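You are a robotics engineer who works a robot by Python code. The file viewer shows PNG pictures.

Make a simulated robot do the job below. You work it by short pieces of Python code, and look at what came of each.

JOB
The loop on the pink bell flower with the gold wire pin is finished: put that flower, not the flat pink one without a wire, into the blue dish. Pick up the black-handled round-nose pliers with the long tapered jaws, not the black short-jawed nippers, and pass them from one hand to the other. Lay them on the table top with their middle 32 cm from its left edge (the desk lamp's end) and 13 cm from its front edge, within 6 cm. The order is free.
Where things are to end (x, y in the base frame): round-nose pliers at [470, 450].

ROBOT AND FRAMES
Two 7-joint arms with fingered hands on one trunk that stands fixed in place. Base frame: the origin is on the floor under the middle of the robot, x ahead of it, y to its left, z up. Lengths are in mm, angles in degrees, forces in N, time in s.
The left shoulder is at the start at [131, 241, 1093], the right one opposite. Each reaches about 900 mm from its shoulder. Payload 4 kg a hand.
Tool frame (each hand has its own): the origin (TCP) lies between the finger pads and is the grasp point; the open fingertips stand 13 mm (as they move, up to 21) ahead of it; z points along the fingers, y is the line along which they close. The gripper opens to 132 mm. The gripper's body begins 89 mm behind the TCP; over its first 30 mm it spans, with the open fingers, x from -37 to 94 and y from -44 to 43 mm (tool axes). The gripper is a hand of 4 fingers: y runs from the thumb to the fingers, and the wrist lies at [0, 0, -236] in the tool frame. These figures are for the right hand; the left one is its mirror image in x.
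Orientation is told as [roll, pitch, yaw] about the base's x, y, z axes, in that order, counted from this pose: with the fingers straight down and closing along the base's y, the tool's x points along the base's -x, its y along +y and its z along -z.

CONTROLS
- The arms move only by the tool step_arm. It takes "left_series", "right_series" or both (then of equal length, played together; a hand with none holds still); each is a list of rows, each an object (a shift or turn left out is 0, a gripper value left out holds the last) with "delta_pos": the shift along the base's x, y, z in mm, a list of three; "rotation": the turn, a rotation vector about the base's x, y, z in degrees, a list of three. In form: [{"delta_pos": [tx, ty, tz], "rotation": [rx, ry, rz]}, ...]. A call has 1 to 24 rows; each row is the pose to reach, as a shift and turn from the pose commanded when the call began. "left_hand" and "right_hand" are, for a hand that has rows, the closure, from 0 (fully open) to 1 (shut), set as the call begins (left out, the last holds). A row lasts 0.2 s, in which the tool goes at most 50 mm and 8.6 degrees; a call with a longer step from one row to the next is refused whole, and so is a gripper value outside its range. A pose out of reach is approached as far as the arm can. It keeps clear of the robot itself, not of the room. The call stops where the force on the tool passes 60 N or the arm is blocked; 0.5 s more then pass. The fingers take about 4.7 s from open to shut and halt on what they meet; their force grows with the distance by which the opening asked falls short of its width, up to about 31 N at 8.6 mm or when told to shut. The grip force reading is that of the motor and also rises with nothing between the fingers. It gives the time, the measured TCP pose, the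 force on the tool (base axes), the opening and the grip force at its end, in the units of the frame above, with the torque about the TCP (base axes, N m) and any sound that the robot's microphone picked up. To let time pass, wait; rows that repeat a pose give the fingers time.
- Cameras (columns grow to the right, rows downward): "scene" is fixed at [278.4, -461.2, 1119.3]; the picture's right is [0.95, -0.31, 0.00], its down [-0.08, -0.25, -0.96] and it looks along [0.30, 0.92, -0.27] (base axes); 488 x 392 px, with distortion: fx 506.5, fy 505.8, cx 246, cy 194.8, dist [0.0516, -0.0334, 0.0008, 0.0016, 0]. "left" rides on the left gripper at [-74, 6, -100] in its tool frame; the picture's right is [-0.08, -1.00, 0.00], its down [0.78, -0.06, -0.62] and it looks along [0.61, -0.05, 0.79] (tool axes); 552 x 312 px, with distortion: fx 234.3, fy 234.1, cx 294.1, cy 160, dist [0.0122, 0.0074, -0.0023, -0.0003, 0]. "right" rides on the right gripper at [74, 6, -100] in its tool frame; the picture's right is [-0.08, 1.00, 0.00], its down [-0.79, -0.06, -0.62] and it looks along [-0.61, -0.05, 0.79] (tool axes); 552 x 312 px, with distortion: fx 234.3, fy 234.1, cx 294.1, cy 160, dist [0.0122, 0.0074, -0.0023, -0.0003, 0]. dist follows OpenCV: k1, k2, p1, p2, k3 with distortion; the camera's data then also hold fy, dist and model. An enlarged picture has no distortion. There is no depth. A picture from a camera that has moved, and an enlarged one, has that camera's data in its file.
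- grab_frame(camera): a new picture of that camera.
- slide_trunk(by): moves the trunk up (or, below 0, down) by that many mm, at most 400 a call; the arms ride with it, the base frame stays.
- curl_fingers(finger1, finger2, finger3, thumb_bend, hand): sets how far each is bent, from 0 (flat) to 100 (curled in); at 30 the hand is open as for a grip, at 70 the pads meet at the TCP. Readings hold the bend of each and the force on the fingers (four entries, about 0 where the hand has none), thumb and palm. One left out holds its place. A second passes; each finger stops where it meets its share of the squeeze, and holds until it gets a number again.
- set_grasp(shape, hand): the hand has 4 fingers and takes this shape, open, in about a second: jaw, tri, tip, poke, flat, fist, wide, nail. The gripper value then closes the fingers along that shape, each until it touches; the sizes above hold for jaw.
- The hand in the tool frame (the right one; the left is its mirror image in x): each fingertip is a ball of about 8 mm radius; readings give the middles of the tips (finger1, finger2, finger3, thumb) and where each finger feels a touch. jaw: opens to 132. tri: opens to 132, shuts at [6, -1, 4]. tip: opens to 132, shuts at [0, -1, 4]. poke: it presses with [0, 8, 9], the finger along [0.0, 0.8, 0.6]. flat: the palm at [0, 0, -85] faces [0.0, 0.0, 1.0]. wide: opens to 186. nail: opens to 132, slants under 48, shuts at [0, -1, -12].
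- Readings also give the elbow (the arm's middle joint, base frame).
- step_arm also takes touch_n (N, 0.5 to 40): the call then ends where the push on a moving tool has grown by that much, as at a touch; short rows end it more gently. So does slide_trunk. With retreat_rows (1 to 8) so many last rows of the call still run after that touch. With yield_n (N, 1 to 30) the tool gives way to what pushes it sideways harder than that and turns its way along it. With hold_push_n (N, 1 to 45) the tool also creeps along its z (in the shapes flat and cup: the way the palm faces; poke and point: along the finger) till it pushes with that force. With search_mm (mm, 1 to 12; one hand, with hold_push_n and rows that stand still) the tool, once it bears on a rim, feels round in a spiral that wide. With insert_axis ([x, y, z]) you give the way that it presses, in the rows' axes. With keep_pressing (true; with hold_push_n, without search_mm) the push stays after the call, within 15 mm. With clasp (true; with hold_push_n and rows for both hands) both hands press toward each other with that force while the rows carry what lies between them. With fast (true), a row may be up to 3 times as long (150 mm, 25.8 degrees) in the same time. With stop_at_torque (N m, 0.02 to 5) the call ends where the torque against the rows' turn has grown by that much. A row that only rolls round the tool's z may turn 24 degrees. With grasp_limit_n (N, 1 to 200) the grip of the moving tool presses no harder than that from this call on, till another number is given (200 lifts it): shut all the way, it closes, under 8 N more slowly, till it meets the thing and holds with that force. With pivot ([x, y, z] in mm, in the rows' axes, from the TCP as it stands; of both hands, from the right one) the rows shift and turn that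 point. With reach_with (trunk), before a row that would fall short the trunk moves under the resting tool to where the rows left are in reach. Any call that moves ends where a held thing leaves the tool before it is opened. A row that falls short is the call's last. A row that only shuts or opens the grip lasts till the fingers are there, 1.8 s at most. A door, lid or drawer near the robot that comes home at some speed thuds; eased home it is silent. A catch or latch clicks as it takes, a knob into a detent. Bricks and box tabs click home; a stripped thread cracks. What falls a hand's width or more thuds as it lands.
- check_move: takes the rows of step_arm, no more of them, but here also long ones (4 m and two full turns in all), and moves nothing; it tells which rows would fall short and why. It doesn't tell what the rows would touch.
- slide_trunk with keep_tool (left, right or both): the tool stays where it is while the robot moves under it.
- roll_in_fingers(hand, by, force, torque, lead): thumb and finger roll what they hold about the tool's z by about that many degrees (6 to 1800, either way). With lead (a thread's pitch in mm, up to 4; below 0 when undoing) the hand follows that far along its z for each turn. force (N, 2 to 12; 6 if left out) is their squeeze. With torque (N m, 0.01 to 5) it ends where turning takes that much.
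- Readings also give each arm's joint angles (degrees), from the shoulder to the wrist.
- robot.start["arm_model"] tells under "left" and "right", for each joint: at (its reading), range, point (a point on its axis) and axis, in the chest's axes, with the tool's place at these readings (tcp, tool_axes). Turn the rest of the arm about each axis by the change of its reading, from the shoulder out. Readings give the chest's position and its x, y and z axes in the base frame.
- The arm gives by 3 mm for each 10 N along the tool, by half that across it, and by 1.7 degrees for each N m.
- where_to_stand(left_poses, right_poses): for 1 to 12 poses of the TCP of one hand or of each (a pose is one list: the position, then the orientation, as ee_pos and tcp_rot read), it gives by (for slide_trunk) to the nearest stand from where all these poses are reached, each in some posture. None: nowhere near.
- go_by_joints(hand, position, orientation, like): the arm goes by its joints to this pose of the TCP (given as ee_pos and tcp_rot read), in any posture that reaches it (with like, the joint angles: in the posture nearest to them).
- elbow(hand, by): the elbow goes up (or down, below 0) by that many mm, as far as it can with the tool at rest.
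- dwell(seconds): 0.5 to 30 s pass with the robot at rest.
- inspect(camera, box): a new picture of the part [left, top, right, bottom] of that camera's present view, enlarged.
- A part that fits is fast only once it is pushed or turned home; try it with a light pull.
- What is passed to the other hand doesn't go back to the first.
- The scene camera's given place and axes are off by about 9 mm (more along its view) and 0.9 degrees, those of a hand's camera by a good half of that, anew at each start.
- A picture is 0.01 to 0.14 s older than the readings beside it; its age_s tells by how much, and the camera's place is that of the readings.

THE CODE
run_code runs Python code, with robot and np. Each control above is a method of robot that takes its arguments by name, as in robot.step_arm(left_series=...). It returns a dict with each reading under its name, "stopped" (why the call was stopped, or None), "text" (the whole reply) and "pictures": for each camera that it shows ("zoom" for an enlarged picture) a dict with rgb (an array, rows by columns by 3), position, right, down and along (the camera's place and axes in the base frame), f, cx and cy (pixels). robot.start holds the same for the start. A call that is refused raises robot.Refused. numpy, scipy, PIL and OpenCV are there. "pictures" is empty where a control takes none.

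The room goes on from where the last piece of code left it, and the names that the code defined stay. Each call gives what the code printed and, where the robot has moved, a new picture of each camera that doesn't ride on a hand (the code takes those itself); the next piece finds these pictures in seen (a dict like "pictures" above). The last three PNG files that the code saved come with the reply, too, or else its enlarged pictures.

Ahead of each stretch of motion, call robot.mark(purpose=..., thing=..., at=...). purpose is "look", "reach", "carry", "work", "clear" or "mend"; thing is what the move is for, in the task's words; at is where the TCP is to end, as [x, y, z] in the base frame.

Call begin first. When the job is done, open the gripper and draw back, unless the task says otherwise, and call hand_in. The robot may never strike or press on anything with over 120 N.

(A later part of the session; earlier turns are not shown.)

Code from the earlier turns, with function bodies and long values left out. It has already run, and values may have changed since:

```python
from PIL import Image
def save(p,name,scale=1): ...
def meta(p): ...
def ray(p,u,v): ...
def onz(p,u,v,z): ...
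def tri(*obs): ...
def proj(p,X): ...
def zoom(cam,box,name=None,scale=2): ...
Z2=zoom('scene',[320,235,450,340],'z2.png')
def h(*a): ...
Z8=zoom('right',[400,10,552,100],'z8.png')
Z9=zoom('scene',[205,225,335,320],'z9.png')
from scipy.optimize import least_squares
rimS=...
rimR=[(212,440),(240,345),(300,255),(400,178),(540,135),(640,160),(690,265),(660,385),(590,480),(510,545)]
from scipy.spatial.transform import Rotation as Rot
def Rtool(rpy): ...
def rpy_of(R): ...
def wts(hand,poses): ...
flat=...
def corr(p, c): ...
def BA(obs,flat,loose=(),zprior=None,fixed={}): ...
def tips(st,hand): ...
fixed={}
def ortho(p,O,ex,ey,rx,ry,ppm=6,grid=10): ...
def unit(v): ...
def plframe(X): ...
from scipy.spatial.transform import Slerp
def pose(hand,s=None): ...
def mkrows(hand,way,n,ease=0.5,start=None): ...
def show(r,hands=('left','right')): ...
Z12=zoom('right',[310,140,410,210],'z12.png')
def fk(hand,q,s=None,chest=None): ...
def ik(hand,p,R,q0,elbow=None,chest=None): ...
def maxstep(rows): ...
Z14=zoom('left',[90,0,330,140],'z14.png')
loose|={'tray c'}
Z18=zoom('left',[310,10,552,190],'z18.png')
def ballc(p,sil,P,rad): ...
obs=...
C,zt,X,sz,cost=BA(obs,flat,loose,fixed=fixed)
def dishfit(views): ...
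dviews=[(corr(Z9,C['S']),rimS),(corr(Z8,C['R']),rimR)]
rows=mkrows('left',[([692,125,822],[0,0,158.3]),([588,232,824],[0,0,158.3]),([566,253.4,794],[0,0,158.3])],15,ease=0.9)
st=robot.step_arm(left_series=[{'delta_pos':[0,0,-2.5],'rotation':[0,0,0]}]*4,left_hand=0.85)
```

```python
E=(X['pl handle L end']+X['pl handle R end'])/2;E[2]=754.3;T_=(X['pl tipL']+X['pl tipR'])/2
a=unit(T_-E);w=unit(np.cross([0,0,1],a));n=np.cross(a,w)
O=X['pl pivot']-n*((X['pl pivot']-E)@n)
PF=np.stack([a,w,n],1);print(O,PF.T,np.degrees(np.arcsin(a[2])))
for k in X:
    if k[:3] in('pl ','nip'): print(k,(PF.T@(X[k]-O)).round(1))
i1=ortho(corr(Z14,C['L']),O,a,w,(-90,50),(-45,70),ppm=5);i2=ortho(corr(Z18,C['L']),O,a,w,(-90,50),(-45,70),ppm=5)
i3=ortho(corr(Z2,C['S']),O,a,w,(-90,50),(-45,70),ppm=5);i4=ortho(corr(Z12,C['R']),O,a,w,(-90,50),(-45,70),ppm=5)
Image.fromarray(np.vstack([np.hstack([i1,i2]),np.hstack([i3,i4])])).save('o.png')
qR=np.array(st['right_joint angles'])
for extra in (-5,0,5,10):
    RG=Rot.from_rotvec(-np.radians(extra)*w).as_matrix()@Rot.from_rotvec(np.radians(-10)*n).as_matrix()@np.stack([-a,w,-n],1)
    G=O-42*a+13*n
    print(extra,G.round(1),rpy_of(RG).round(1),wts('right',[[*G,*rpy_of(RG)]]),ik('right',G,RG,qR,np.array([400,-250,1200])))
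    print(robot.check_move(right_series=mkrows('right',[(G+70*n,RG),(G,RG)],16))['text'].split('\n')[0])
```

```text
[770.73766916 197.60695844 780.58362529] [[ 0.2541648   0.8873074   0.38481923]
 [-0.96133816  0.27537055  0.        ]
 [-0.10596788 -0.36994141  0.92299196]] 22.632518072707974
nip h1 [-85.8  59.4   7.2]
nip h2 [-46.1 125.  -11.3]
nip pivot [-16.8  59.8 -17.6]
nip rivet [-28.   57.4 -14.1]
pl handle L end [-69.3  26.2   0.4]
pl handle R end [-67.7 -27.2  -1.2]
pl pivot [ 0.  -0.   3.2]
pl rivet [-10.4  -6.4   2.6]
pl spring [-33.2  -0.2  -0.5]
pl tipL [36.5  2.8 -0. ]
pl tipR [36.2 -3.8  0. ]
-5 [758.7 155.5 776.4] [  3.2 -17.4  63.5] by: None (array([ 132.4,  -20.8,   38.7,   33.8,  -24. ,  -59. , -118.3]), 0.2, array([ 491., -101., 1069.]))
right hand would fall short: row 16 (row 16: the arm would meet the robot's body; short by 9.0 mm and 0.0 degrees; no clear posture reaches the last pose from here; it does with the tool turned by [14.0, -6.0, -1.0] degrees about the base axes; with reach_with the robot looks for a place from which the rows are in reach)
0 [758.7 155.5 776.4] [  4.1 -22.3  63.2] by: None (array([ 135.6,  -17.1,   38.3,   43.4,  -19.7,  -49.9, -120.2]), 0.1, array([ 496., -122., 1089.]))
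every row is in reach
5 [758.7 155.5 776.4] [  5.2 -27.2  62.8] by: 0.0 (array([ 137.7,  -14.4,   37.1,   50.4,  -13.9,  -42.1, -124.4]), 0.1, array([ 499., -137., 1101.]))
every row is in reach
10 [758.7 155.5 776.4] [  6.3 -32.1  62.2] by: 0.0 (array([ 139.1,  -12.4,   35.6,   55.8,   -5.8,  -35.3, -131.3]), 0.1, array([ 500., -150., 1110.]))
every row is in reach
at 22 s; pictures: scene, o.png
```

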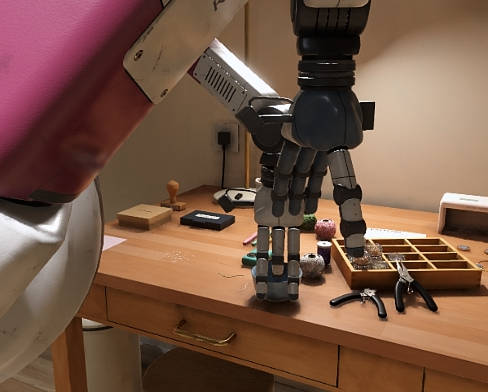

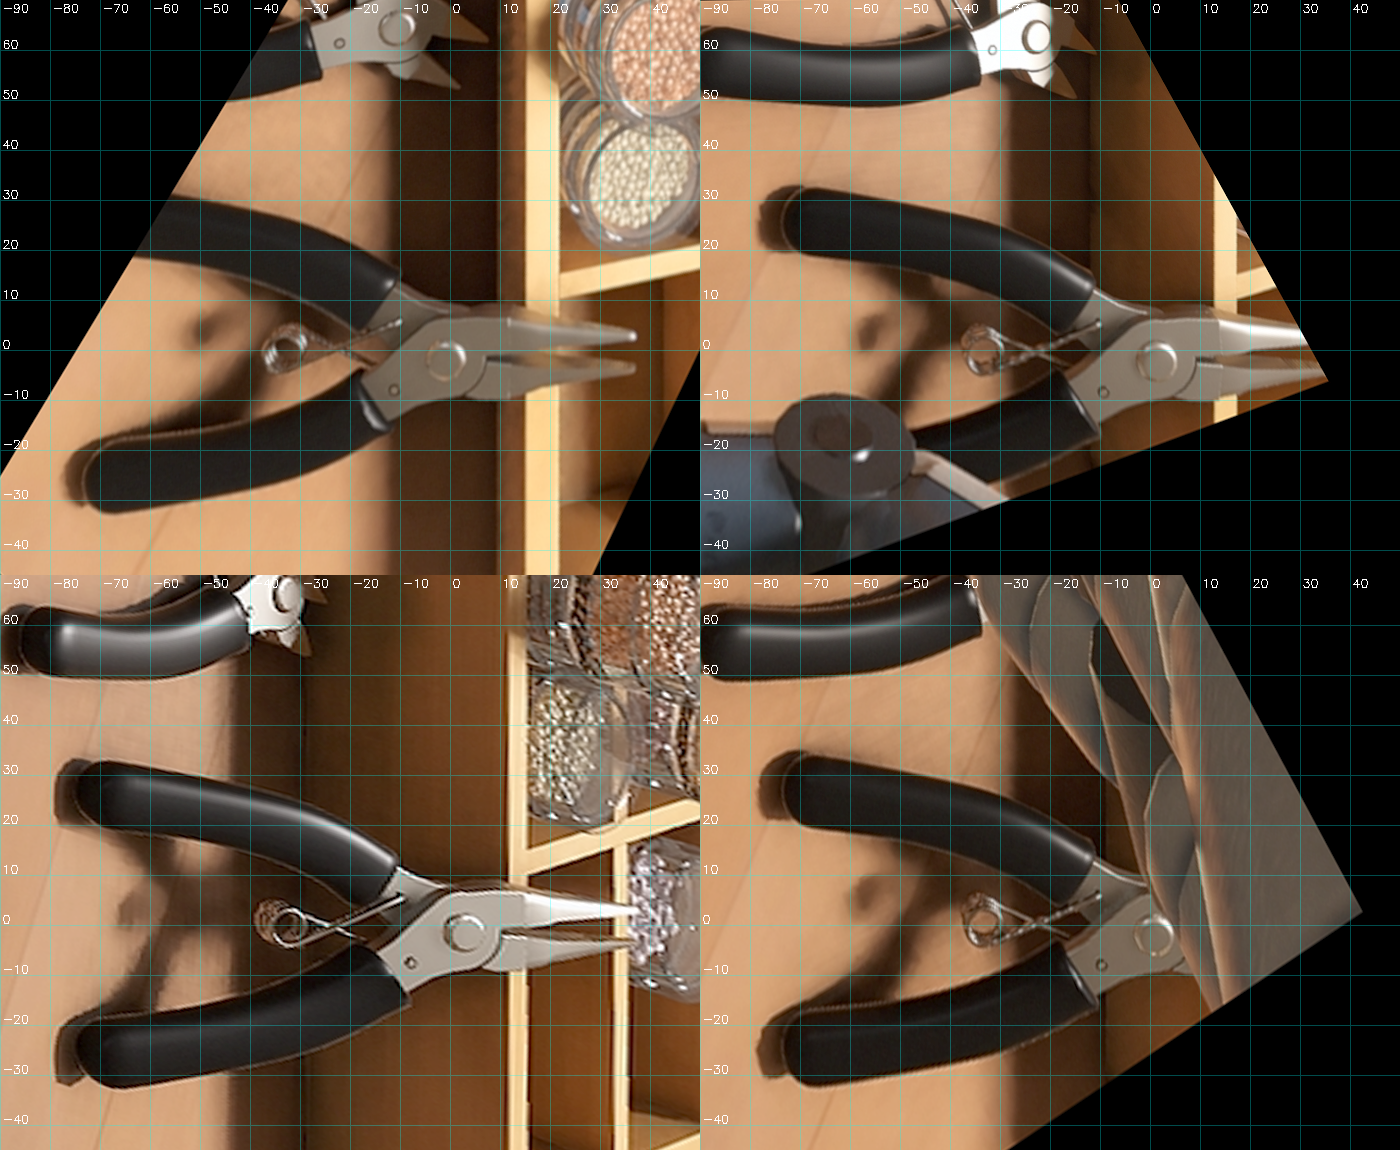

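```python
def rv(axis,deg): return Rot.from_rotvec(np.radians(deg)*unit(axis)).as_matrix()
# hand poses in the pliers' frame (s,w,n)
RRp=rv([0,0,1],-10)@np.diag([-1.,1,-1]); pRp=np.array([-38.6,-1.3,12.5])
RLp=rv([0,0,1],-15)@np.diag([-1.,-1,1]); pLp=np.array([2,1,-7.])
def PFh(psi,elev=0):
    zr=np.array([np.sin(np.radians(psi)),np.cos(np.radians(psi)),0]);aa=np.array([0,0,1.]);nn=-zr;ww=np.cross(nn,aa)
    return rv(ww,-elev)@np.stack([aa,ww,nn],1)
RG=PF@RRp;G=O+PF@pRp
qL=np.array(st['left_joint angles'])
for H in ([490,400,935],[510,370,935],[500,340,935]):
  for psi in (-15,0,15):
    P_=PFh(psi);H=np.array(H,float)
    pr,Rr=H+P_@pRp,P_@RRp;pl,Rl=H+P_@pLp,P_@RLp
    cr=robot.check_move(right_series=mkrows('right',[(G+70*n,RG),(G,RG),(G+[-5,-20,80],RG),([620,220,900],rv(w,-25)@RG),(pr,Rr)],24,ease=0))['text'].split('\n')[0]
    cl=robot.check_move(left_series=mkrows('left',[([560,275,850],[0,0,165]),(pl-90*Rl[:,2],Rl),(pl,Rl),([470,450,760],[0,0,-90])],24,ease=0))['text'].split('\n')[0]
    print(H,psi);print('  R',ik('right',pr,Rr,np.array([135,-17,60,70,0,0,-120.]),np.array([480,-200,1100])),cr[:130]);print('  L',ik('left',pl,Rl,np.array([120,70,60,80,-10,-90,0.]),np.array([250,560,1100])),cl[:130])
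```

```text
[490. 400. 935.] -15
  R (array([ 100. ,  -10. ,   91.6,   73.5,  -18.8,  -21.6, -172. ]), 0.1, array([ 491., -151.,  912.])) right hand would fall short: row 17, 18, 19, 20, 21, 22, 23, 24 (row 17: the arm would meet the other arm; short by 14.0 mm and 2.
  L (array([ 28.9, 115.1, 135.8,  99.5,  28.6, -87.6, -30.2]), 0.0, array([ 203.,  561., 1152.])) every row is in reach
[490. 400. 935.] 0
  R (array([129.1, -15.9,  59.4,  87.8, -63.6,  33.1, -92.6]), 0.0, array([ 500., -122., 1060.])) right hand would fall short: row 18, 19, 20, 21, 22, 23, 24 (row 18: the arm would meet the other arm; short by 22.0 mm and 4.0 de
  L (array([ 40.1,  97. , 147. ,  88.5,   5.9, -95.3,  -7.8]), 0.0, array([ 200.,  584., 1055.])) left hand would fall short: row 11, 12, 13, 14 (row 11: joint 1, 6 at its end (1 is at the shoulder); short by 14.0 mm and 10.0 de
[490. 400. 935.] 15
  R (array([ 128.3,  -18.3,   62.1,   95.7,  -30.1,   45.7, -124.3]), 0.0, array([ 495., -107., 1056.])) right hand would fall short: row 18, 19, 20, 21, 22, 23, 24 (row 18: the arm would meet the other arm; short by 17.0 mm and 3.0 de
  L (array([ 165.4,   72.1,   12.1,   78.5,    9.7, -110.2,  -16.8]), 0.0, array([ 278.,  566., 1084.])) left hand would fall short: row 9, 10, 11, 12, 13, 14, 15, 16 (row 9: joint 6 at its end (1 is at the shoulder); short by 9.0 mm a
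[510. 370. 935.] -15
  R (array([ 100.3,   -5.4,   92.4,   75.8,  -18.5,  -24.1, -172. ]), 0.1, array([ 498., -178.,  912.])) right hand would fall short: row 17, 18, 19, 20, 21, 22, 23, 24 (row 17: the arm would meet the other arm; short by 15.0 mm and 2.
  L (array([ 28.5, 113. , 141.3, 102.8,  27.9, -80.9, -27.8]), 0.0, array([ 206.,  565., 1142.])) every row is in reach
[510. 370. 935.] 0
  R (array([131.1, -12. ,  56.9,  90.4, -68.1,  35.1, -87.6]), 0.0, array([ 506., -144., 1072.])) right hand would fall short: row 18, 19, 20, 21, 22, 23, 24 (row 18: the arm would meet the other arm; short by 20.0 mm and 4.0 de
  L (array([ 46.7,  91.7, 147. ,  91.3,   1.4, -89.6,  -1.6]), 0.0, array([ 205.,  585., 1027.])) every row is in reach
[510. 370. 935.] 15
  R (array([ 130.3,  -13.9,   59.9,   99. ,  -33.9,   45.9, -120.1]), 0.0, array([ 503., -133., 1068.])) right hand would fall short: row 18, 19, 20, 21, 22, 23, 24 (row 18: the arm would meet the other arm; short by 16.0 mm and 3.0 de
  L (array([ 158.7,   71.5,   21.5,   80.5,    9.9, -105.5,  -14.4]), 0.0, array([ 290.,  563., 1079.])) left hand would fall short: row 9, 10, 11, 12, 13, 14, 15, 16 (row 9: joint 6 at its end (1 is at the shoulder); short by 6.0 mm a
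[500. 340. 935.] -15
  R (array([ 100.5,    0.2,   91.4,   83.9,  -17.9,  -21.4, -172. ]), 0.1, array([ 502., -212.,  911.])) right hand would fall short: row 17, 18, 19, 20, 21, 22, 23, 24 (row 17: the arm would meet the other arm; short by 16.0 mm and 3.
  L (array([ 32. , 114. , 138.7, 109.7,  28.3, -76. , -29.8]), 0.0, array([ 198.,  563., 1148.])) every row is in reach
[500. 340. 935.] 0
  R (array([133.3,  -8.5,  55.1,  97.6, -65.7,  38.3, -91. ]), 0.0, array([ 510., -165., 1085.])) right hand would fall short: row 18, 19, 20, 21, 22, 23, 24 (row 18: the arm would meet the other arm; short by 20.0 mm and 4.0 de
  L (array([ 43.3,  95.3, 147. ,  98.6,   4.4, -84.3,  -5.6]), 0.0, array([ 200.,  585., 1047.])) every row is in reach
[500. 340. 935.] 15
  R (array([ 132.1,  -10.7,   58.4,  106. ,  -34.2,   49.6, -120.5]), 0.0, array([ 507., -152., 1079.])) right hand would fall short: row 18, 19, 20, 21, 22, 23, 24 (row 18: the arm would meet the other arm; short by 16.0 mm and 3.0 de
  L (array([164.7,  72.1,  16.5,  88.4,   9.8, -99.6, -14.8]), 0.0, array([ 280.,  565., 1085.])) left hand would fall short: row 10, 11, 12, 13, 14, 15 (row 10: joint 6 at its end (1 is at the shoulder); short by 4.0 mm and 6.0
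at 22 s; pictures: scene
```

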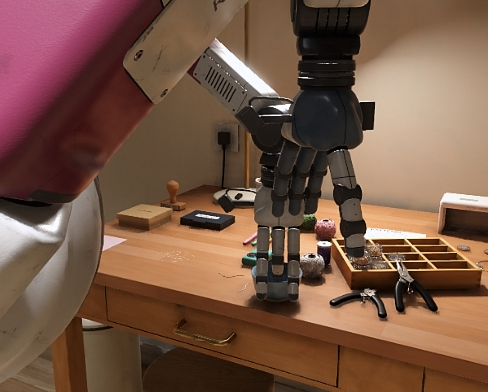

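```python
H=np.array([505,365,935.]);P_=PFh(-5)
pr,Rr=H+P_@pRp,P_@RRp;pl,Rl=H+P_@pLp,P_@RLp
wayL=[([563,270,845],[0,0,168]),(pl-110*Rl[:,2],Rl)]
c=robot.check_move(right_series=mkrows('right',[(G+60*n,RG),(G,RG)],12,ease=0)+[{'delta_pos':list(map(float,p_-pose('right')[0])),'rotation':list(map(float,Rot.from_matrix(R_@pose('right')[1].T).as_rotvec(degrees=True)))} for p_,R_ in [(G+[-5,-20,80],RG),(np.array([620,220,900]),rv(w,-25)@RG),(pr,Rr),(pr,Rr),(pr,Rr),(pr,Rr),(pr,Rr)]],
  left_series=mkrows('left',wayL,12,ease=0)+[{'delta_pos':list(map(float,pl-d*Rl[:,2]-pose('left')[0])),'rotation':list(map(float,Rot.from_matrix(Rl@pose('left')[1].T).as_rotvec(degrees=True)))} for d in (110,110,110,60,30,10,0)])
print(c['text'])
rowsL=mkrows('left',wayL,22,ease=0.35);rowsR=mkrows('right',[([700,95,880],Slerp([0,1],Rot.from_matrix([pose('right')[1],RG]))(0.8).as_matrix()),(G+40*n,RG)],22,ease=0.8)
print(maxstep(rowsL),maxstep(rowsR));print(robot.check_move(left_series=rowsL,right_series=rowsR)['text'])
def sweep(hand,rows,pts):
    p0,R_=pose(hand)
    return np.array([p0+r['delta_pos']+np.array(pts)@(Rot.from_rotvec(r['rotation'],degrees=True).as_matrix()@R_).T for r in rows])
print(sweep('left',rowsL,st['left_fingertips']+[[-94,6,-100],[0,-65,-45]])[::2].round(0).astype(int).tolist())
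```

```text
every row is in reach
left fingertips at the last pose, as now bent (base frame): [[601.0, 387.0, 934.0], [518.0, 383.0, 933.0], [589.0, 385.0, 890.0], [483.0, 382.0, 942.0]]
right fingertips at the last pose, as now bent (base frame): [[431.0, 351.0, 886.0], [435.0, 352.0, 909.0], [439.0, 352.0, 932.0], [581.0, 364.0, 883.0]]
(np.float64(32.6), np.float64(8.0)) (np.float64(19.1), np.float64(4.5))
every row is in reach
left fingertips at the last pose, as now bent (base frame): [[591.0, 497.0, 934.0], [508.0, 493.0, 933.0], [579.0, 495.0, 890.0], [473.0, 492.0, 942.0]]
right fingertips at the last pose, as now bent (base frame): [[681.0, 158.0, 806.0], [691.0, 177.0, 814.0], [700.0, 196.0, 823.0], [825.0, 114.0, 805.0]]
[[[514, 175, 830], [560, 246, 832], [559, 163, 830], [571, 279, 835], [474, 283, 922], [584, 324, 867]], [[524, 187, 869], [559, 264, 865], [570, 182, 866], [564, 299, 867], [473, 292, 959], [572, 346, 895]], [[536, 206, 899], [557, 286, 884], [581, 207, 890], [556, 322, 882], [481, 311, 987], [561, 372, 905]], [[550, 232, 927], [554, 312, 901], [593, 238, 911], [548, 346, 896], [492, 337, 1013], [547, 399, 913]], [[566, 263, 950], [551, 339, 915], [603, 275, 925], [538, 371, 908], [503, 367, 1033], [530, 425, 920]], [[581, 300, 964], [547, 367, 926], [611, 315, 932], [527, 395, 918], [514, 402, 1047], [511, 448, 926]], [[594, 341, 971], [542, 396, 933], [615, 356, 933], [516, 418, 926], [523, 440, 1054], [491, 468, 931]], [[602, 383, 970], [535, 423, 936], [613, 396, 927], [505, 439, 932], [528, 478, 1054], [472, 485, 937]], [[604, 422, 963], [528, 447, 937], [607, 432, 918], [494, 458, 937], [528, 514, 1049], [456, 498, 942]], [[602, 457, 952], [520, 468, 936], [597, 463, 906], [485, 475, 939], [525, 546, 1040], [442, 509, 947]], [[596, 486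, 940], [512, 486, 934], [586, 487, 895], [478, 488, 941], [519, 573, 1031], [431, 517, 952]]]
at 22 s; pictures: scene
```

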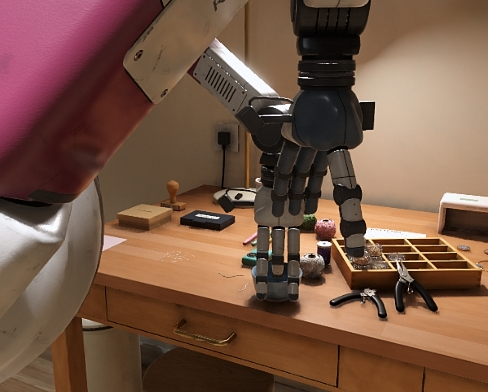

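```python
robot.mark(purpose='reach',thing='black-handled round-nose pliers',at=[float(x) for x in G.round()])
st=robot.set_grasp(shape='tri',hand='right');print(st['right_fingertips'])
st=robot.step_arm(left_series=rowsL,right_series=rowsR,right_hand=0.53);show(st)
R4=robot.grab_frame(camera='right')['pictures']['right'];save(R4,'r.png',2)
Z23=zoom('right',[170,50,420,210],'z23.png')
Z24=zoom('scene',[320,215,470,335],'z24.png');stC=st
```

```text
[[23.2, 73.7, 4.8], [0.7, 73.9, 5.4], [-23.3, 100.7, -11.1], [-0.5, -76.2, 4.6]]
stopped None t 27.4 trunk [-49.0, 303.0]
  left ee_pos [491.7, 480.0, 938.4]
  left tcp_rot [-88.6, -75.0, 3.1]
  left force [0.7, 0.4, 0.0]
  left wrist_torque [-0.03, 0.0, 0.04]
  left finger_gap 19.5
  left gripper_force 0.1
  left finger forces [0.0, 0.0, 0.1, 0.0, 0.1, 0.0]
  left fingertips [[-22.5, 102.2, -11.4], [0.0, 18.0, -11.0], [22.9, 102.5, -12.0], [-0.6, -20.1, -12.3]]
  left joint angles [148.2, 93.0, 48.4, 73.5, -1.3, -104.2, 1.1]
  left elbow [194.8, 586.3, 1012.6]
  right ee_pos [756.0, 142.8, 813.2]
  right tcp_rot [4.2, -22.2, 63.4]
  right force [0.0, 0.6, -0.3]
  right wrist_torque [0.0, -0.04, 0.01]
  right finger_gap 61.8
  right gripper_force 0.0
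  right finger forces [0.1, 0.0, 0.0, 0.0, 0.1, 0.0]
  right fingertips [[22.4, 39.2, 4.8], [0.6, 38.5, 4.5], [-23.0, 103.1, -12.8], [0.3, -41.7, 2.6]]
  right joint angles [127.1, -6.5, 74.7, 47.0, -64.2, -62.6, -105.4]
  right elbow [513.4, -172.3, 1060.5]
  > left joints allow a turn about the tool's z of: [170.0, -170.0]
  > right joints allow a turn about the tool's z of: [290.0, -70.0]
at 27 s; pictures: scene, r.png, z23.png, z24.png
```

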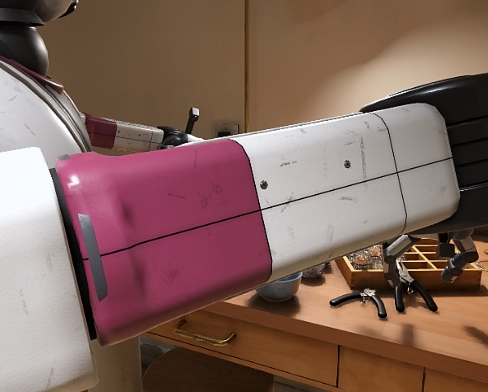

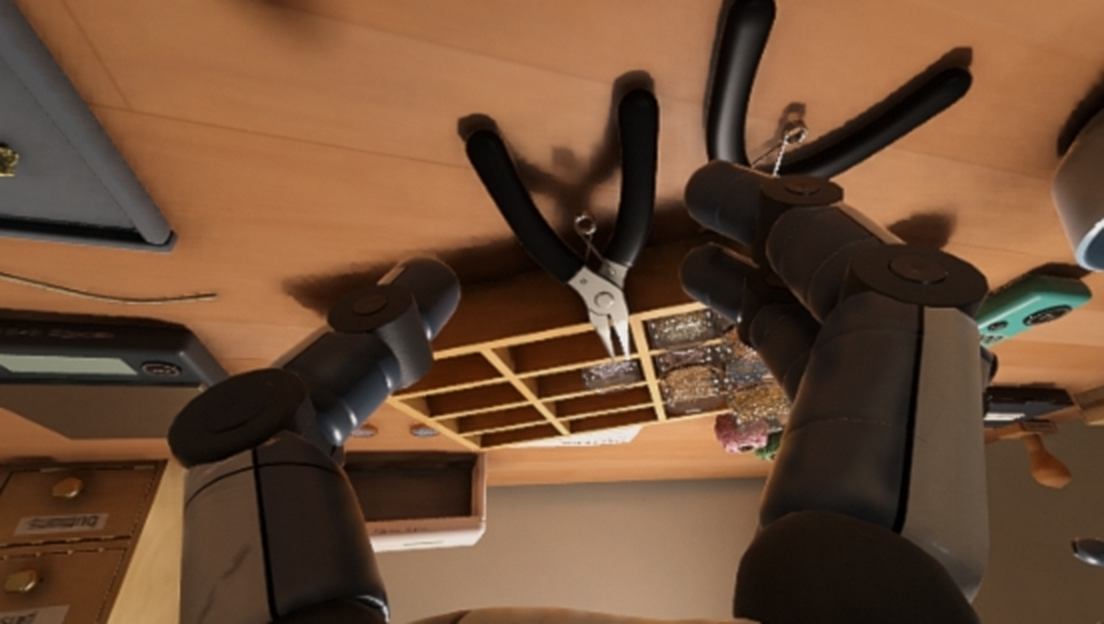

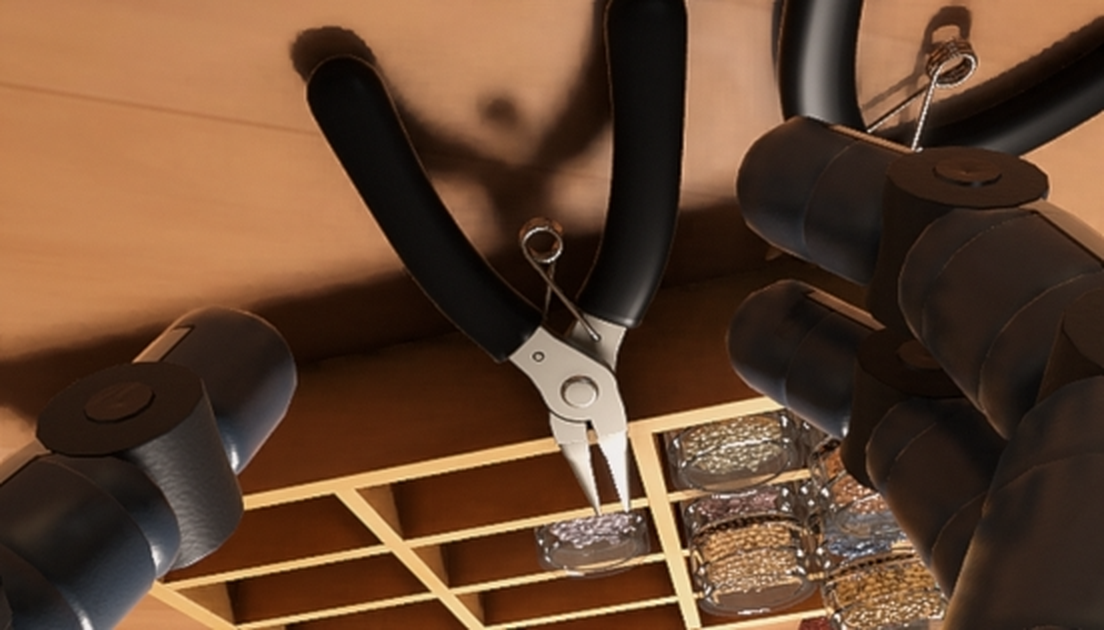

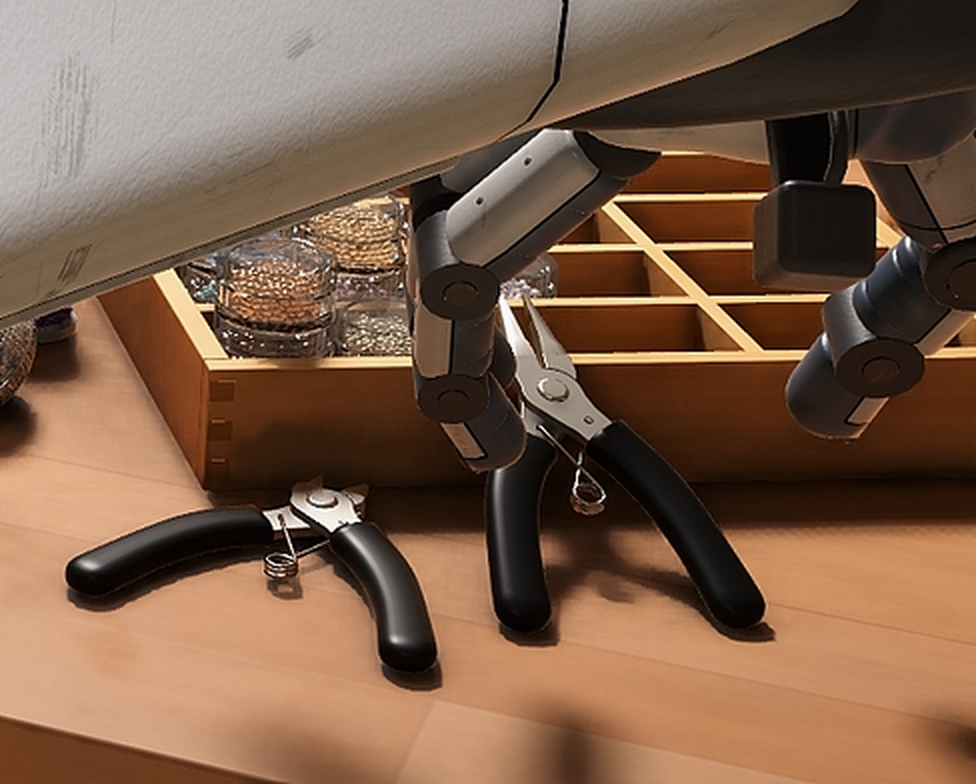

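```python
pR,RR=pose('right');TT=pR+np.array([[23,39,4.7],[0,38.7,4.7],[0,-41.3,3]])@RR.T
def ballc(p,sil,P,rad,g):
    rs=np.array([ray(p,*h(*a_))[1] for a_ in sil]);al=np.arcsin(rad/np.linalg.norm(P-p['position']))
    s=least_squares(lambda uv:(np.arccos(rs@ray(p,*uv)[1])-al)*p['f'],h(*g));print('ball',(s.x*2).round(),s.fun.round(1))
    return tuple(s.x)
obs+=[('cf1','R',Z23,ballc(Z23,[(737,187),(748,153),(775,127),(745,216),(762,238)],TT[0],8,(810,190))),
('cf2','R',Z23,ballc(Z23,[(727,340),(737,311),(765,286),(735,367),(750,384)],TT[1],8,(790,340))),
('cth','R',Z23,ballc(Z23,[(297,378),(285,340),(255,315),(222,307),(287,413)],TT[2],10,(215,380))),
('cth','S',Z24,ballc(Z24,[(785,395),(793,420),(815,436),(790,375)],TT[2],10,(830,395))),
('cf1','S',Z24,h(491,436)),
('pl pivot','R',Z23,h(580,393)),('pl rivet','R',Z23,h(538,356)),('pl tipL','R',Z23,h(627,511)),('pl tipR','R',Z23,h(598,515)),('pl spring','R',Z23,h(542,241))]
for k,t in zip(('cf1','cf2','cth'),TT): fixed[k]=(t,0.7)
C,zt,X,sz,cost=BA(obs,flat,loose,fixed=fixed,zprior=(750.2,0.4))
print({k:v.round(2) for k,v in C.items()},zt,sz,cost)
for k in X:
    if k[:3] in('pl ','nip'): print(k,(PF.T@(X[k]-O)).round(1))
for k,t in zip(('cf1','cf2','cth'),TT): print(k,(PF.T@(X[k]-O)).round(1),(PF.T@(t-O)).round(1))
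Z25=zoom('right',[200,20,420,190])
Image.fromarray(ortho(corr(Z25,C['R']),O,a,w,(-90,50),(-45,70),ppm=7)).save('o.png')
```

```text
ball [805. 185.] [ 0.6  0.  -0.4 -0.3 -0.2]
ball [787. 339.] [ 0.6 -0.3 -0.2 -0.1 -0.4]
ball [220. 379.] [ 0.2  0.5 -0.1 -0.5 -0.6]
ball [830. 396.] [-0.   0.2 -0.2 -0.1]
{'S': array([-0.52, -6.01, -3.14,  0.69, -0.07, -0.07]), 'R': array([ 4.92,  4.2 , -5.56,  0.17,  0.21, -0.55]), 'L': array([ 2.98, -0.04,  0.66, -0.03, -0.24, -0.07])} 750.1504902669326 0.32369260677737 28.87118523034141
nip h1 [-85.4  59.8   7.5]
nip h2 [-45.9 125.3 -10.8]
nip pivot [-16.7  60.3 -17. ]
nip rivet [-27.9  57.9 -13.6]
pl handle L end [-69.   26.8   0.9]
pl handle R end [-67.5 -26.4  -0.6]
pl pivot [0.1 0.6 3.5]
pl rivet [-10.3  -5.8   2.9]
pl spring [-33.1   0.6  -0.1]
pl tipL [36.6  3.6  0.8]
pl tipR [36.3 -3.1  0.8]
cf1 [-55.9  40.8  47.7] [-55.8  41.4  47.4]
cf2 [-33.1  37.   47.4] [-33.2  37.2  47.3]
cth [-47.  -42.6  49.4] [-46.9 -41.6  48.8]
at 27 s; pictures: o.png
```

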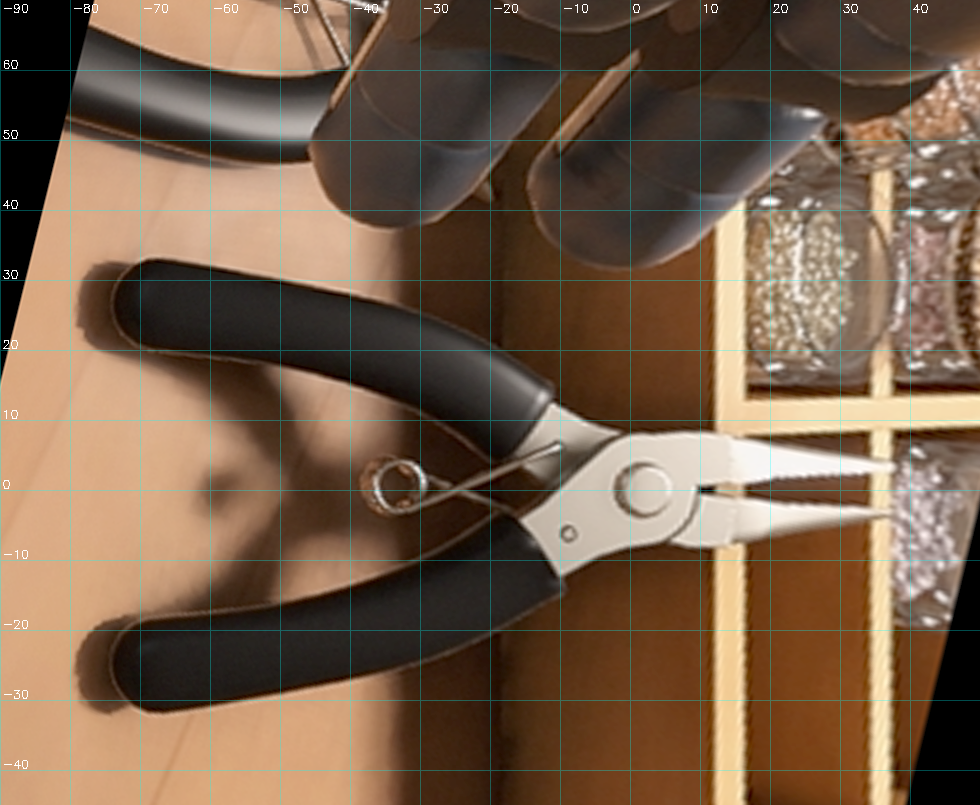

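```python
G2=pR-47.8*n+1.2*a-0.2*w
rows=mkrows('right',[(G2,RR)],10,ease=0)
c=robot.check_move(right_series=rows)['text'];print(c)
if c.startswith('every'):
    robot.mark(purpose='reach',thing='black-handled round-nose pliers',at=[float(x) for x in G2.round()])
    st=robot.step_arm(right_series=rows,touch_n=4);show(st,['right'])
    print(((tips(st,'right')-O)@PF).round(1))
    Z26=zoom('right',[170,60,420,220],'z26.png')
    Z27=zoom('scene',[320,215,470,335],'z27.png')
```

```text
every row is in reach
right fingertips at the last pose, as now bent (base frame): [[718.0, 162.0, 760.0], [728.0, 181.0, 768.0], [678.0, 221.0, 798.0], [800.0, 146.0, 765.0]]
stopped None t 29.9 trunk [-49.0, 303.0]
  right ee_pos [761.3, 163.4, 770.1]
  right tcp_rot [4.4, -22.1, 63.1]
  right force [0.2, 0.2, 2.5]
  right wrist_torque [-0.02, 0.12, 0.02]
  right finger_gap 61.6
  right gripper_force 0.0
  right finger forces [2.3, 0.1, 0.0, 0.0, 0.0, 0.0]
  right fingertips [[22.6, 38.1, 5.4], [0.6, 38.5, 4.5], [-23.0, 103.1, -12.8], [0.3, -41.7, 2.6]]
  right joint angles [122.0, -12.4, 73.2, 37.3, -63.8, -61.3, -109.4]
  right elbow [506.4, -139.6, 1029.2]
  > right_touch: [[28.3, 39.0, 14.7], -, -, -]
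  > right joints allow a turn about the tool's z of: [210.0, -60.0]
[[-52.4  41.2  -1.2]
 [-30.6  37.7  -0.4]
 [  4.   97.1  17.1]
 [-44.4 -41.3   1.2]]
at 30 s; pictures: scene, z26.png, z27.png
```

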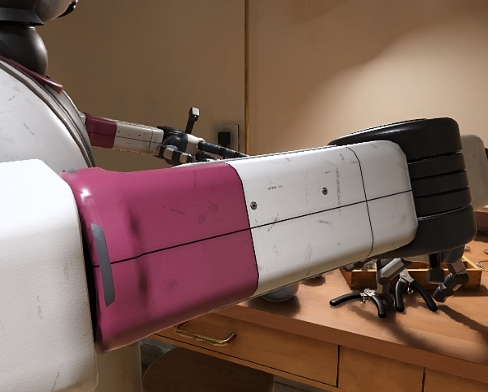

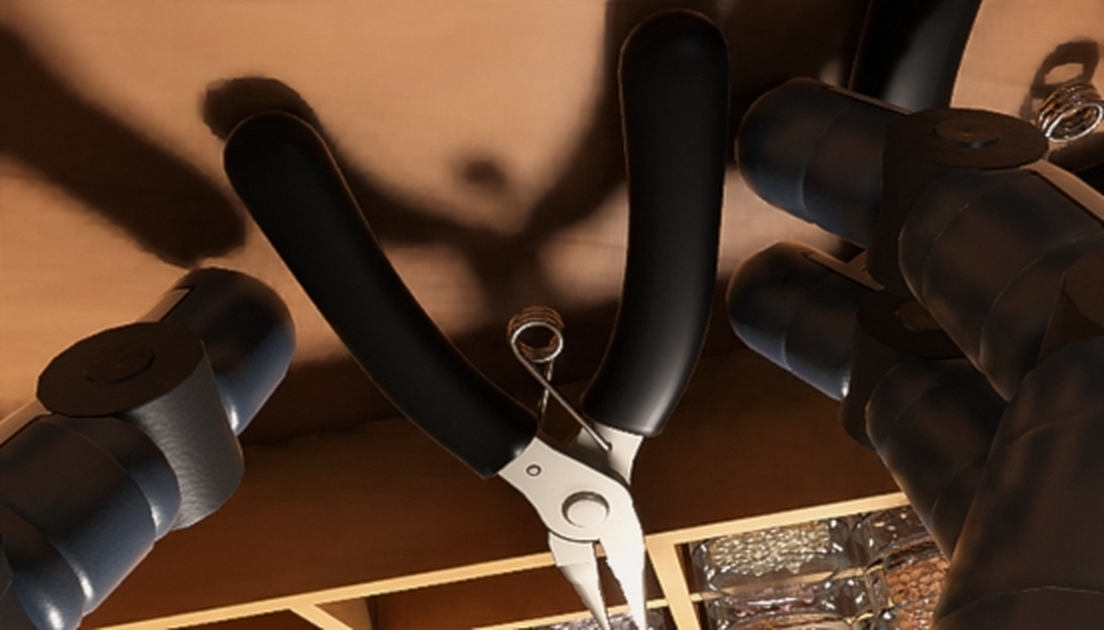

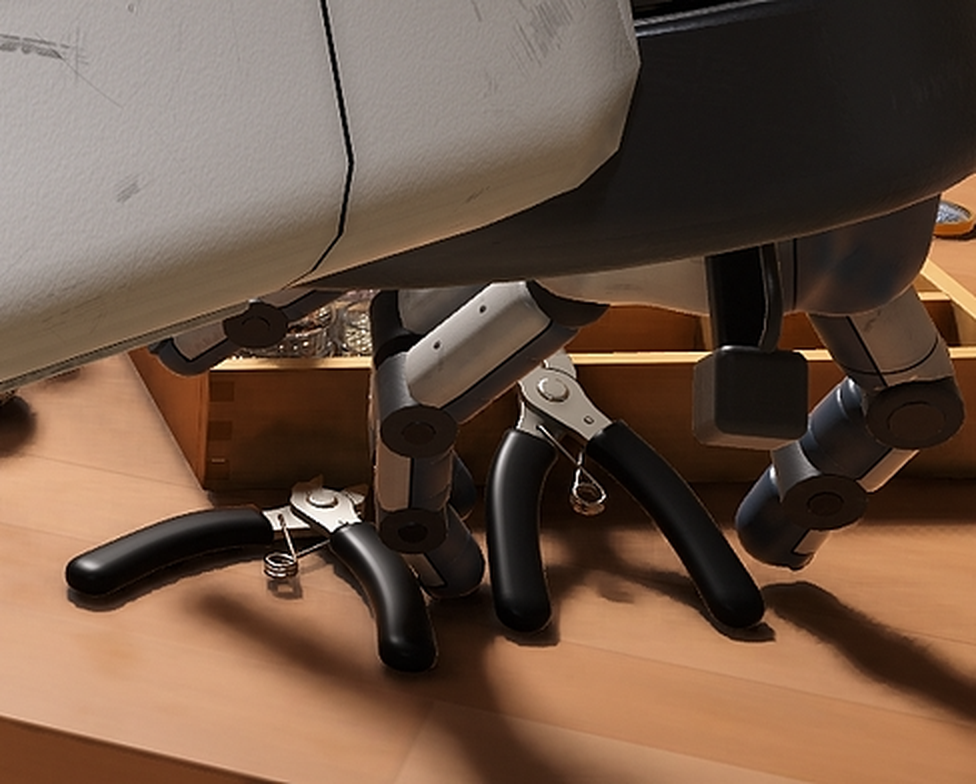

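```python
row={'delta_pos':[float(x) for x in -1.0*n],'rotation':[float(x) for x in 1.8*a]}
st=robot.step_arm(right_series=[row]*6,right_hand=1.0,grasp_limit_n=14);show(st,['right'])
print(((tips(st,'right')-O)@PF).round(1))
Z26=zoom('right',[170,60,420,220],'z26.png')
Z27=zoom('scene',[320,215,470,335],'z27.png')
```

```text
stopped None t 31.5 trunk [-49.0, 303.0]
  right ee_pos [761.8, 163.5, 769.6]
  right tcp_rot [6.0, -21.8, 63.0]
  right force [-0.9, 0.7, 2.7]
  right wrist_torque [-0.02, 0.12, -0.04]
  right finger_gap 44.2
  right gripper_force 14.6
  right finger forces [7.2, 6.2, 0.0, 0.0, 10.3, 0.1]
  right fingertips [[22.8, 28.4, 3.5], [-0.2, 29.9, 5.1], [-24.0, 94.8, -6.2], [-0.5, -30.3, 3.4]]
  right joint angles [121.0, -13.9, 74.3, 32.9, -62.4, -63.6, -112.5]
  right elbow [501.4, -129.7, 1024.7]
  > left_mean force: [0.03, 0.27, 0.2]
  > right_mean force: [-0.54, 0.25, 1.62]
  > right_touch: [[25.2, 26.4, 7.9], [0.4, 24.0, 3.8], -, [1.2, -23.0, 1.3]]
  > right joints allow a turn about the tool's z of: [130.0, -60.0]
  > heard: thud
[[-54.2  31.3   1. ]
 [-31.3  28.7  -0.7]
 [  3.7  88.   12.4]
 [-41.7 -30.6  -0.9]]
at 31 s; pictures: scene, z26.png, z27.png
```

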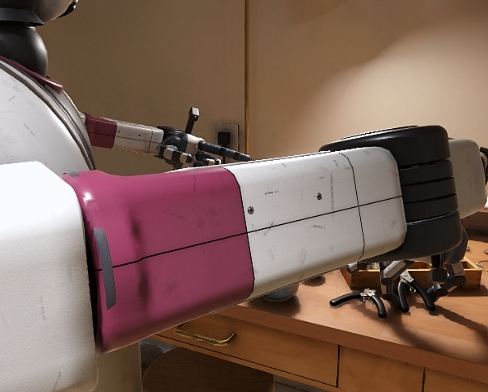

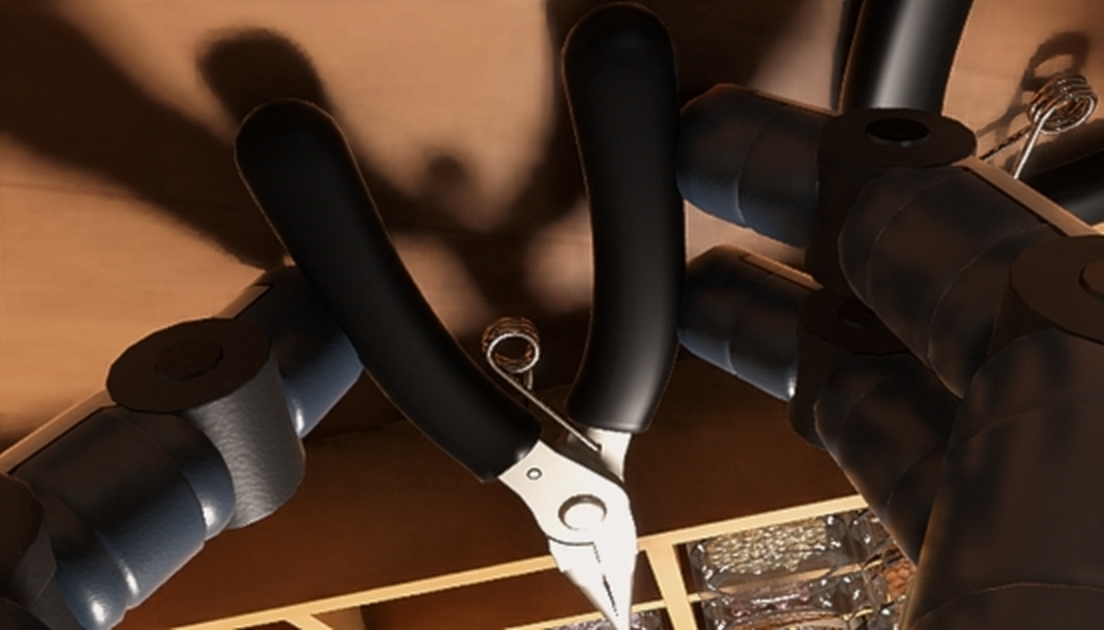

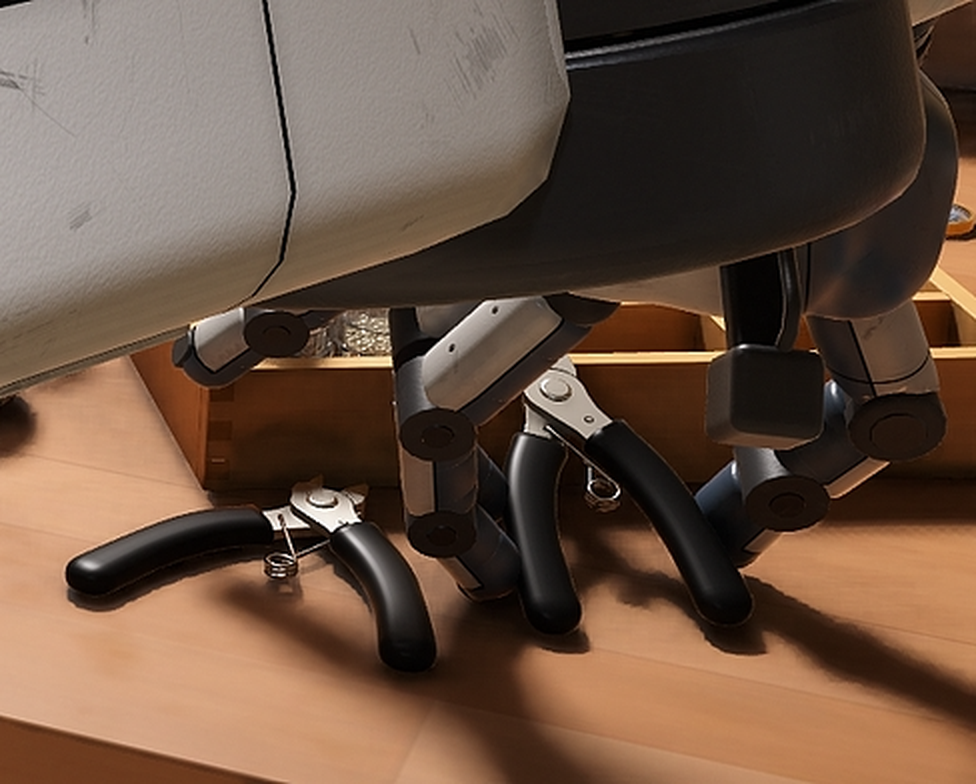

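```python
robot.mark(purpose='carry',thing='black-handled round-nose pliers',at=[float(x) for x in pr.round()])
pR,RR=pose('right')
st=robot.step_arm(right_series=mkrows('right',[(pR+[-4,-10,42],RR)],5,ease=0.6));show(st,['right'])
Z28=zoom('right',[170,50,440,240],'z28.png')
Z29=zoom('scene',[320,215,470,335],'z29.png')
R5=robot.grab_frame(camera='right')['pictures']['right'];save(R5,'r.png',2);stD=st
```

```text
stopped None t 32.9 trunk [-49.0, 303.0]
  right ee_pos [757.7, 153.5, 809.8]
  right tcp_rot [6.0, -21.7, 63.1]
  right force [0.2, -0.7, -1.1]
  right wrist_torque [0.0, -0.02, -0.01]
  right finger_gap 43.4
  right gripper_force 13.6
  right finger forces [5.6, 6.8, 0.1, 0.1, 12.1, 0.1]
  right fingertips [[22.2, 28.0, 5.0], [0.1, 28.8, 5.5], [-22.5, 87.2, -0.2], [-0.5, -30.3, 3.4]]
  right joint angles [125.1, -9.6, 77.0, 40.4, -64.0, -65.6, -108.5]
  right elbow [508.7, -155.3, 1050.0]
  > right_touch: [[22.6, 22.7, 3.7], [-0.2, 23.8, 3.7], -, [1.8, -23.9, 2.1]]
  > right joints allow a turn about the tool's z of: [280.0, -60.0]
at 33 s; pictures: scene, z28.png, z29.png, r.png
```

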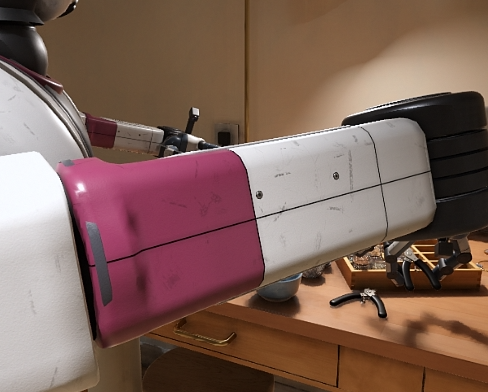

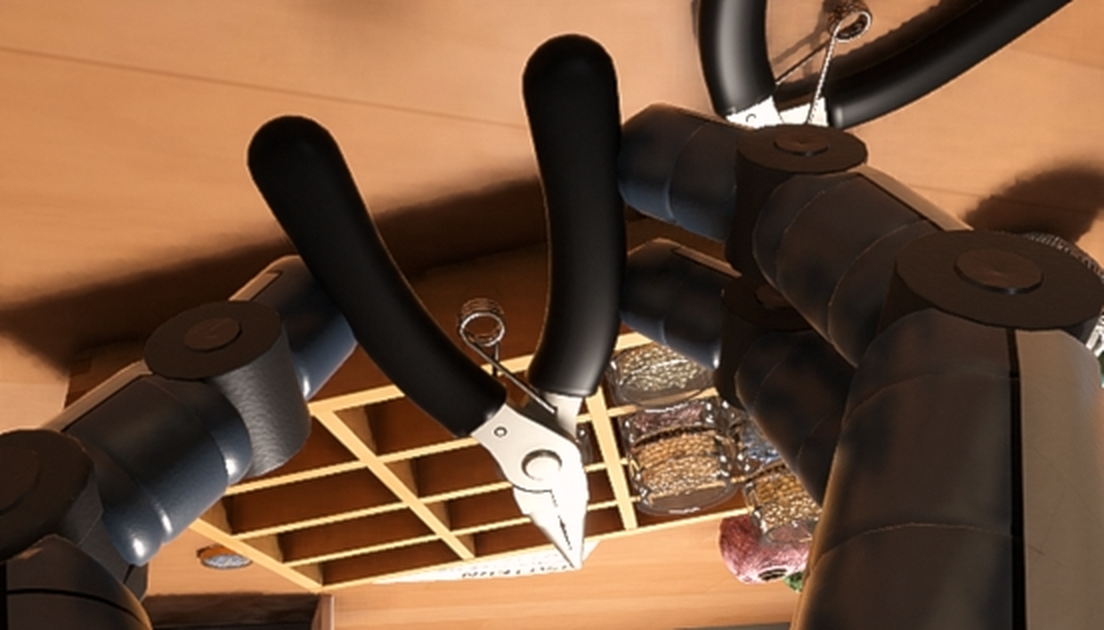

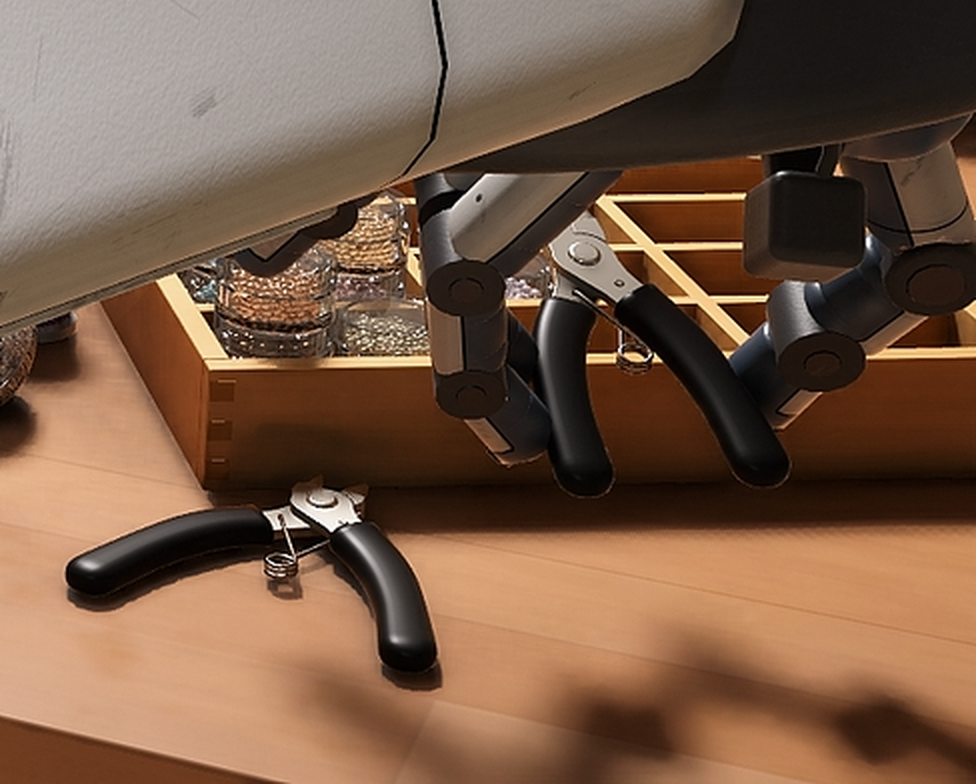

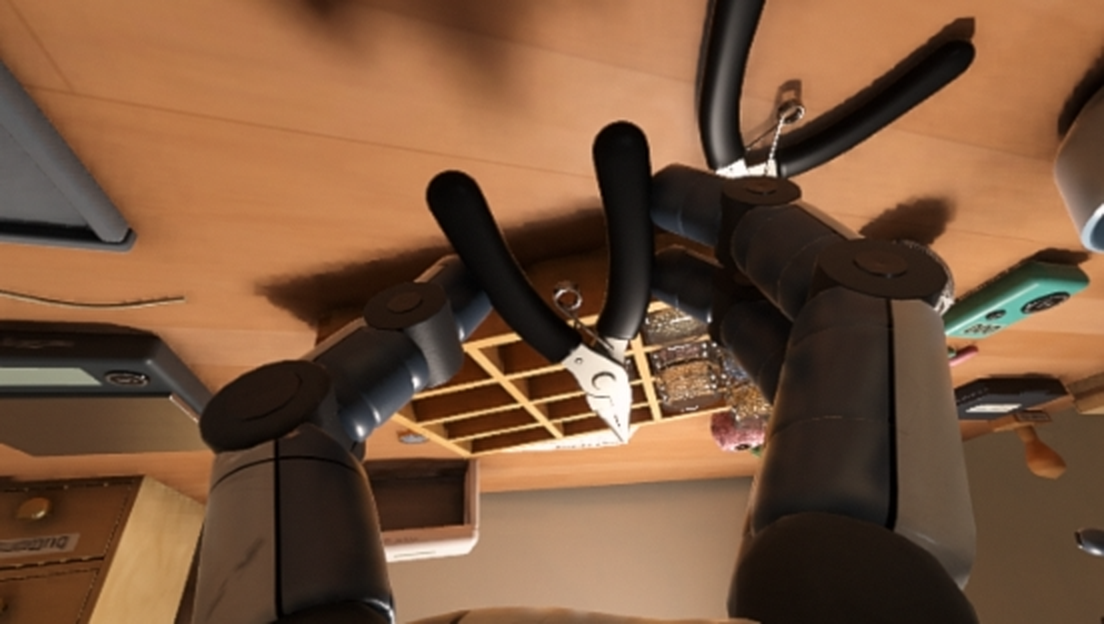

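```python
pR,RR=pose('right');A_,B_=corr(Z28,C['R']),corr(Z29,C['S'])
Q={}
for k,u,v in (('pivot',(541,465),(585,254)),('rivet',(500,432),(619,283)),('hL',(570,78),(585,472)),('hR',(289,157),(762,463)),('spring',(482,322),(634,356))):
    x,e=tri((A_,*h(*u)),(B_,*h(*v)));Q[k]=RR.T@(x-pR);print(k,Q[k].round(1),e)
def frame_from(Q):
    E=(Q['hL']+Q['hR'])/2;o=Q['pivot']
    for i in range(3):
        aa=unit(o-E);ww=Q['hL']-Q['hR'];ww=unit(ww-aa*(ww@aa));nn=np.cross(aa,ww);o=Q['pivot']-3.2*nn
    return o,np.stack([aa,ww,nn],1)
oT,FT=frame_from(Q);print(oT,FT.T.round(3))
Rr=P_@FT.T;pr=H-Rr@oT;print(pr,Rr.round(2))
sl=Slerp([0,1],Rot.from_matrix([RR,Rr]))
rowsR=mkrows('right',[([715,165,860],sl(0.15).as_matrix()),([590,270,902],sl(0.62).as_matrix()),(pr,Rr)],18,ease=0.8)
print(maxstep(rowsR));print(robot.check_move(right_series=rowsR)['text'])
for x in sweep('right',rowsR,[st['right_fingertips'][2],[97,6,-100],[60,0,-236]])[1::2]: print(x.round(0).astype(int).tolist())
```

```text
pivot [-35.8   6.2  -2.1] [0.5, 0.5]
rivet [-27.5  -1.1  -1.3] [0.4, 0.4]
hL [36.8 13.8  0.5] [0.1, 0.1]
hR [ 29.  -26.9  -2.2] [0.2, 0.2]
spring [-3.3 -2.2 -0.1] [0.0, 0.0]
[-35.71966195   5.94964738   1.05452591] [[-0.983  0.18   0.028]
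 [ 0.181  0.981  0.065]
 [-0.016  0.069 -0.998]]
[504.45049241 364.86494039 898.7772947 ] [[-0.18 -0.97 -0.15]
 [-0.   -0.15  0.99]
 [-0.98  0.18  0.03]]
(np.float64(29.8), np.float64(5.7))
every row is in reach
right fingertips at the last pose, as now bent (base frame): [[474.0, 365.0, 883.0], [477.0, 365.0, 906.0], [425.0, 351.0, 938.0], [534.0, 372.0, 895.0]]
[[674, 209, 848], [692, 37, 879], [703, 6, 1016]]
[[646, 212, 883], [670, 38, 894], [681, -7, 1027]]
[[609, 223, 907], [640, 51, 892], [652, -14, 1017]]
[[566, 248, 929], [606, 83, 884], [620, -2, 995]]
[[523, 278, 941], [573, 127, 866], [591, 22, 960]]
[[485, 302, 943], [544, 170, 843], [567, 52, 917]]
[[455, 325, 942], [521, 212, 823], [548, 85, 878]]
[[434, 342, 939], [504, 247, 809], [535, 115, 849]]
[[424, 351, 937], [496, 265, 802], [529, 132, 833]]
at 33 s; pictures: scene
```

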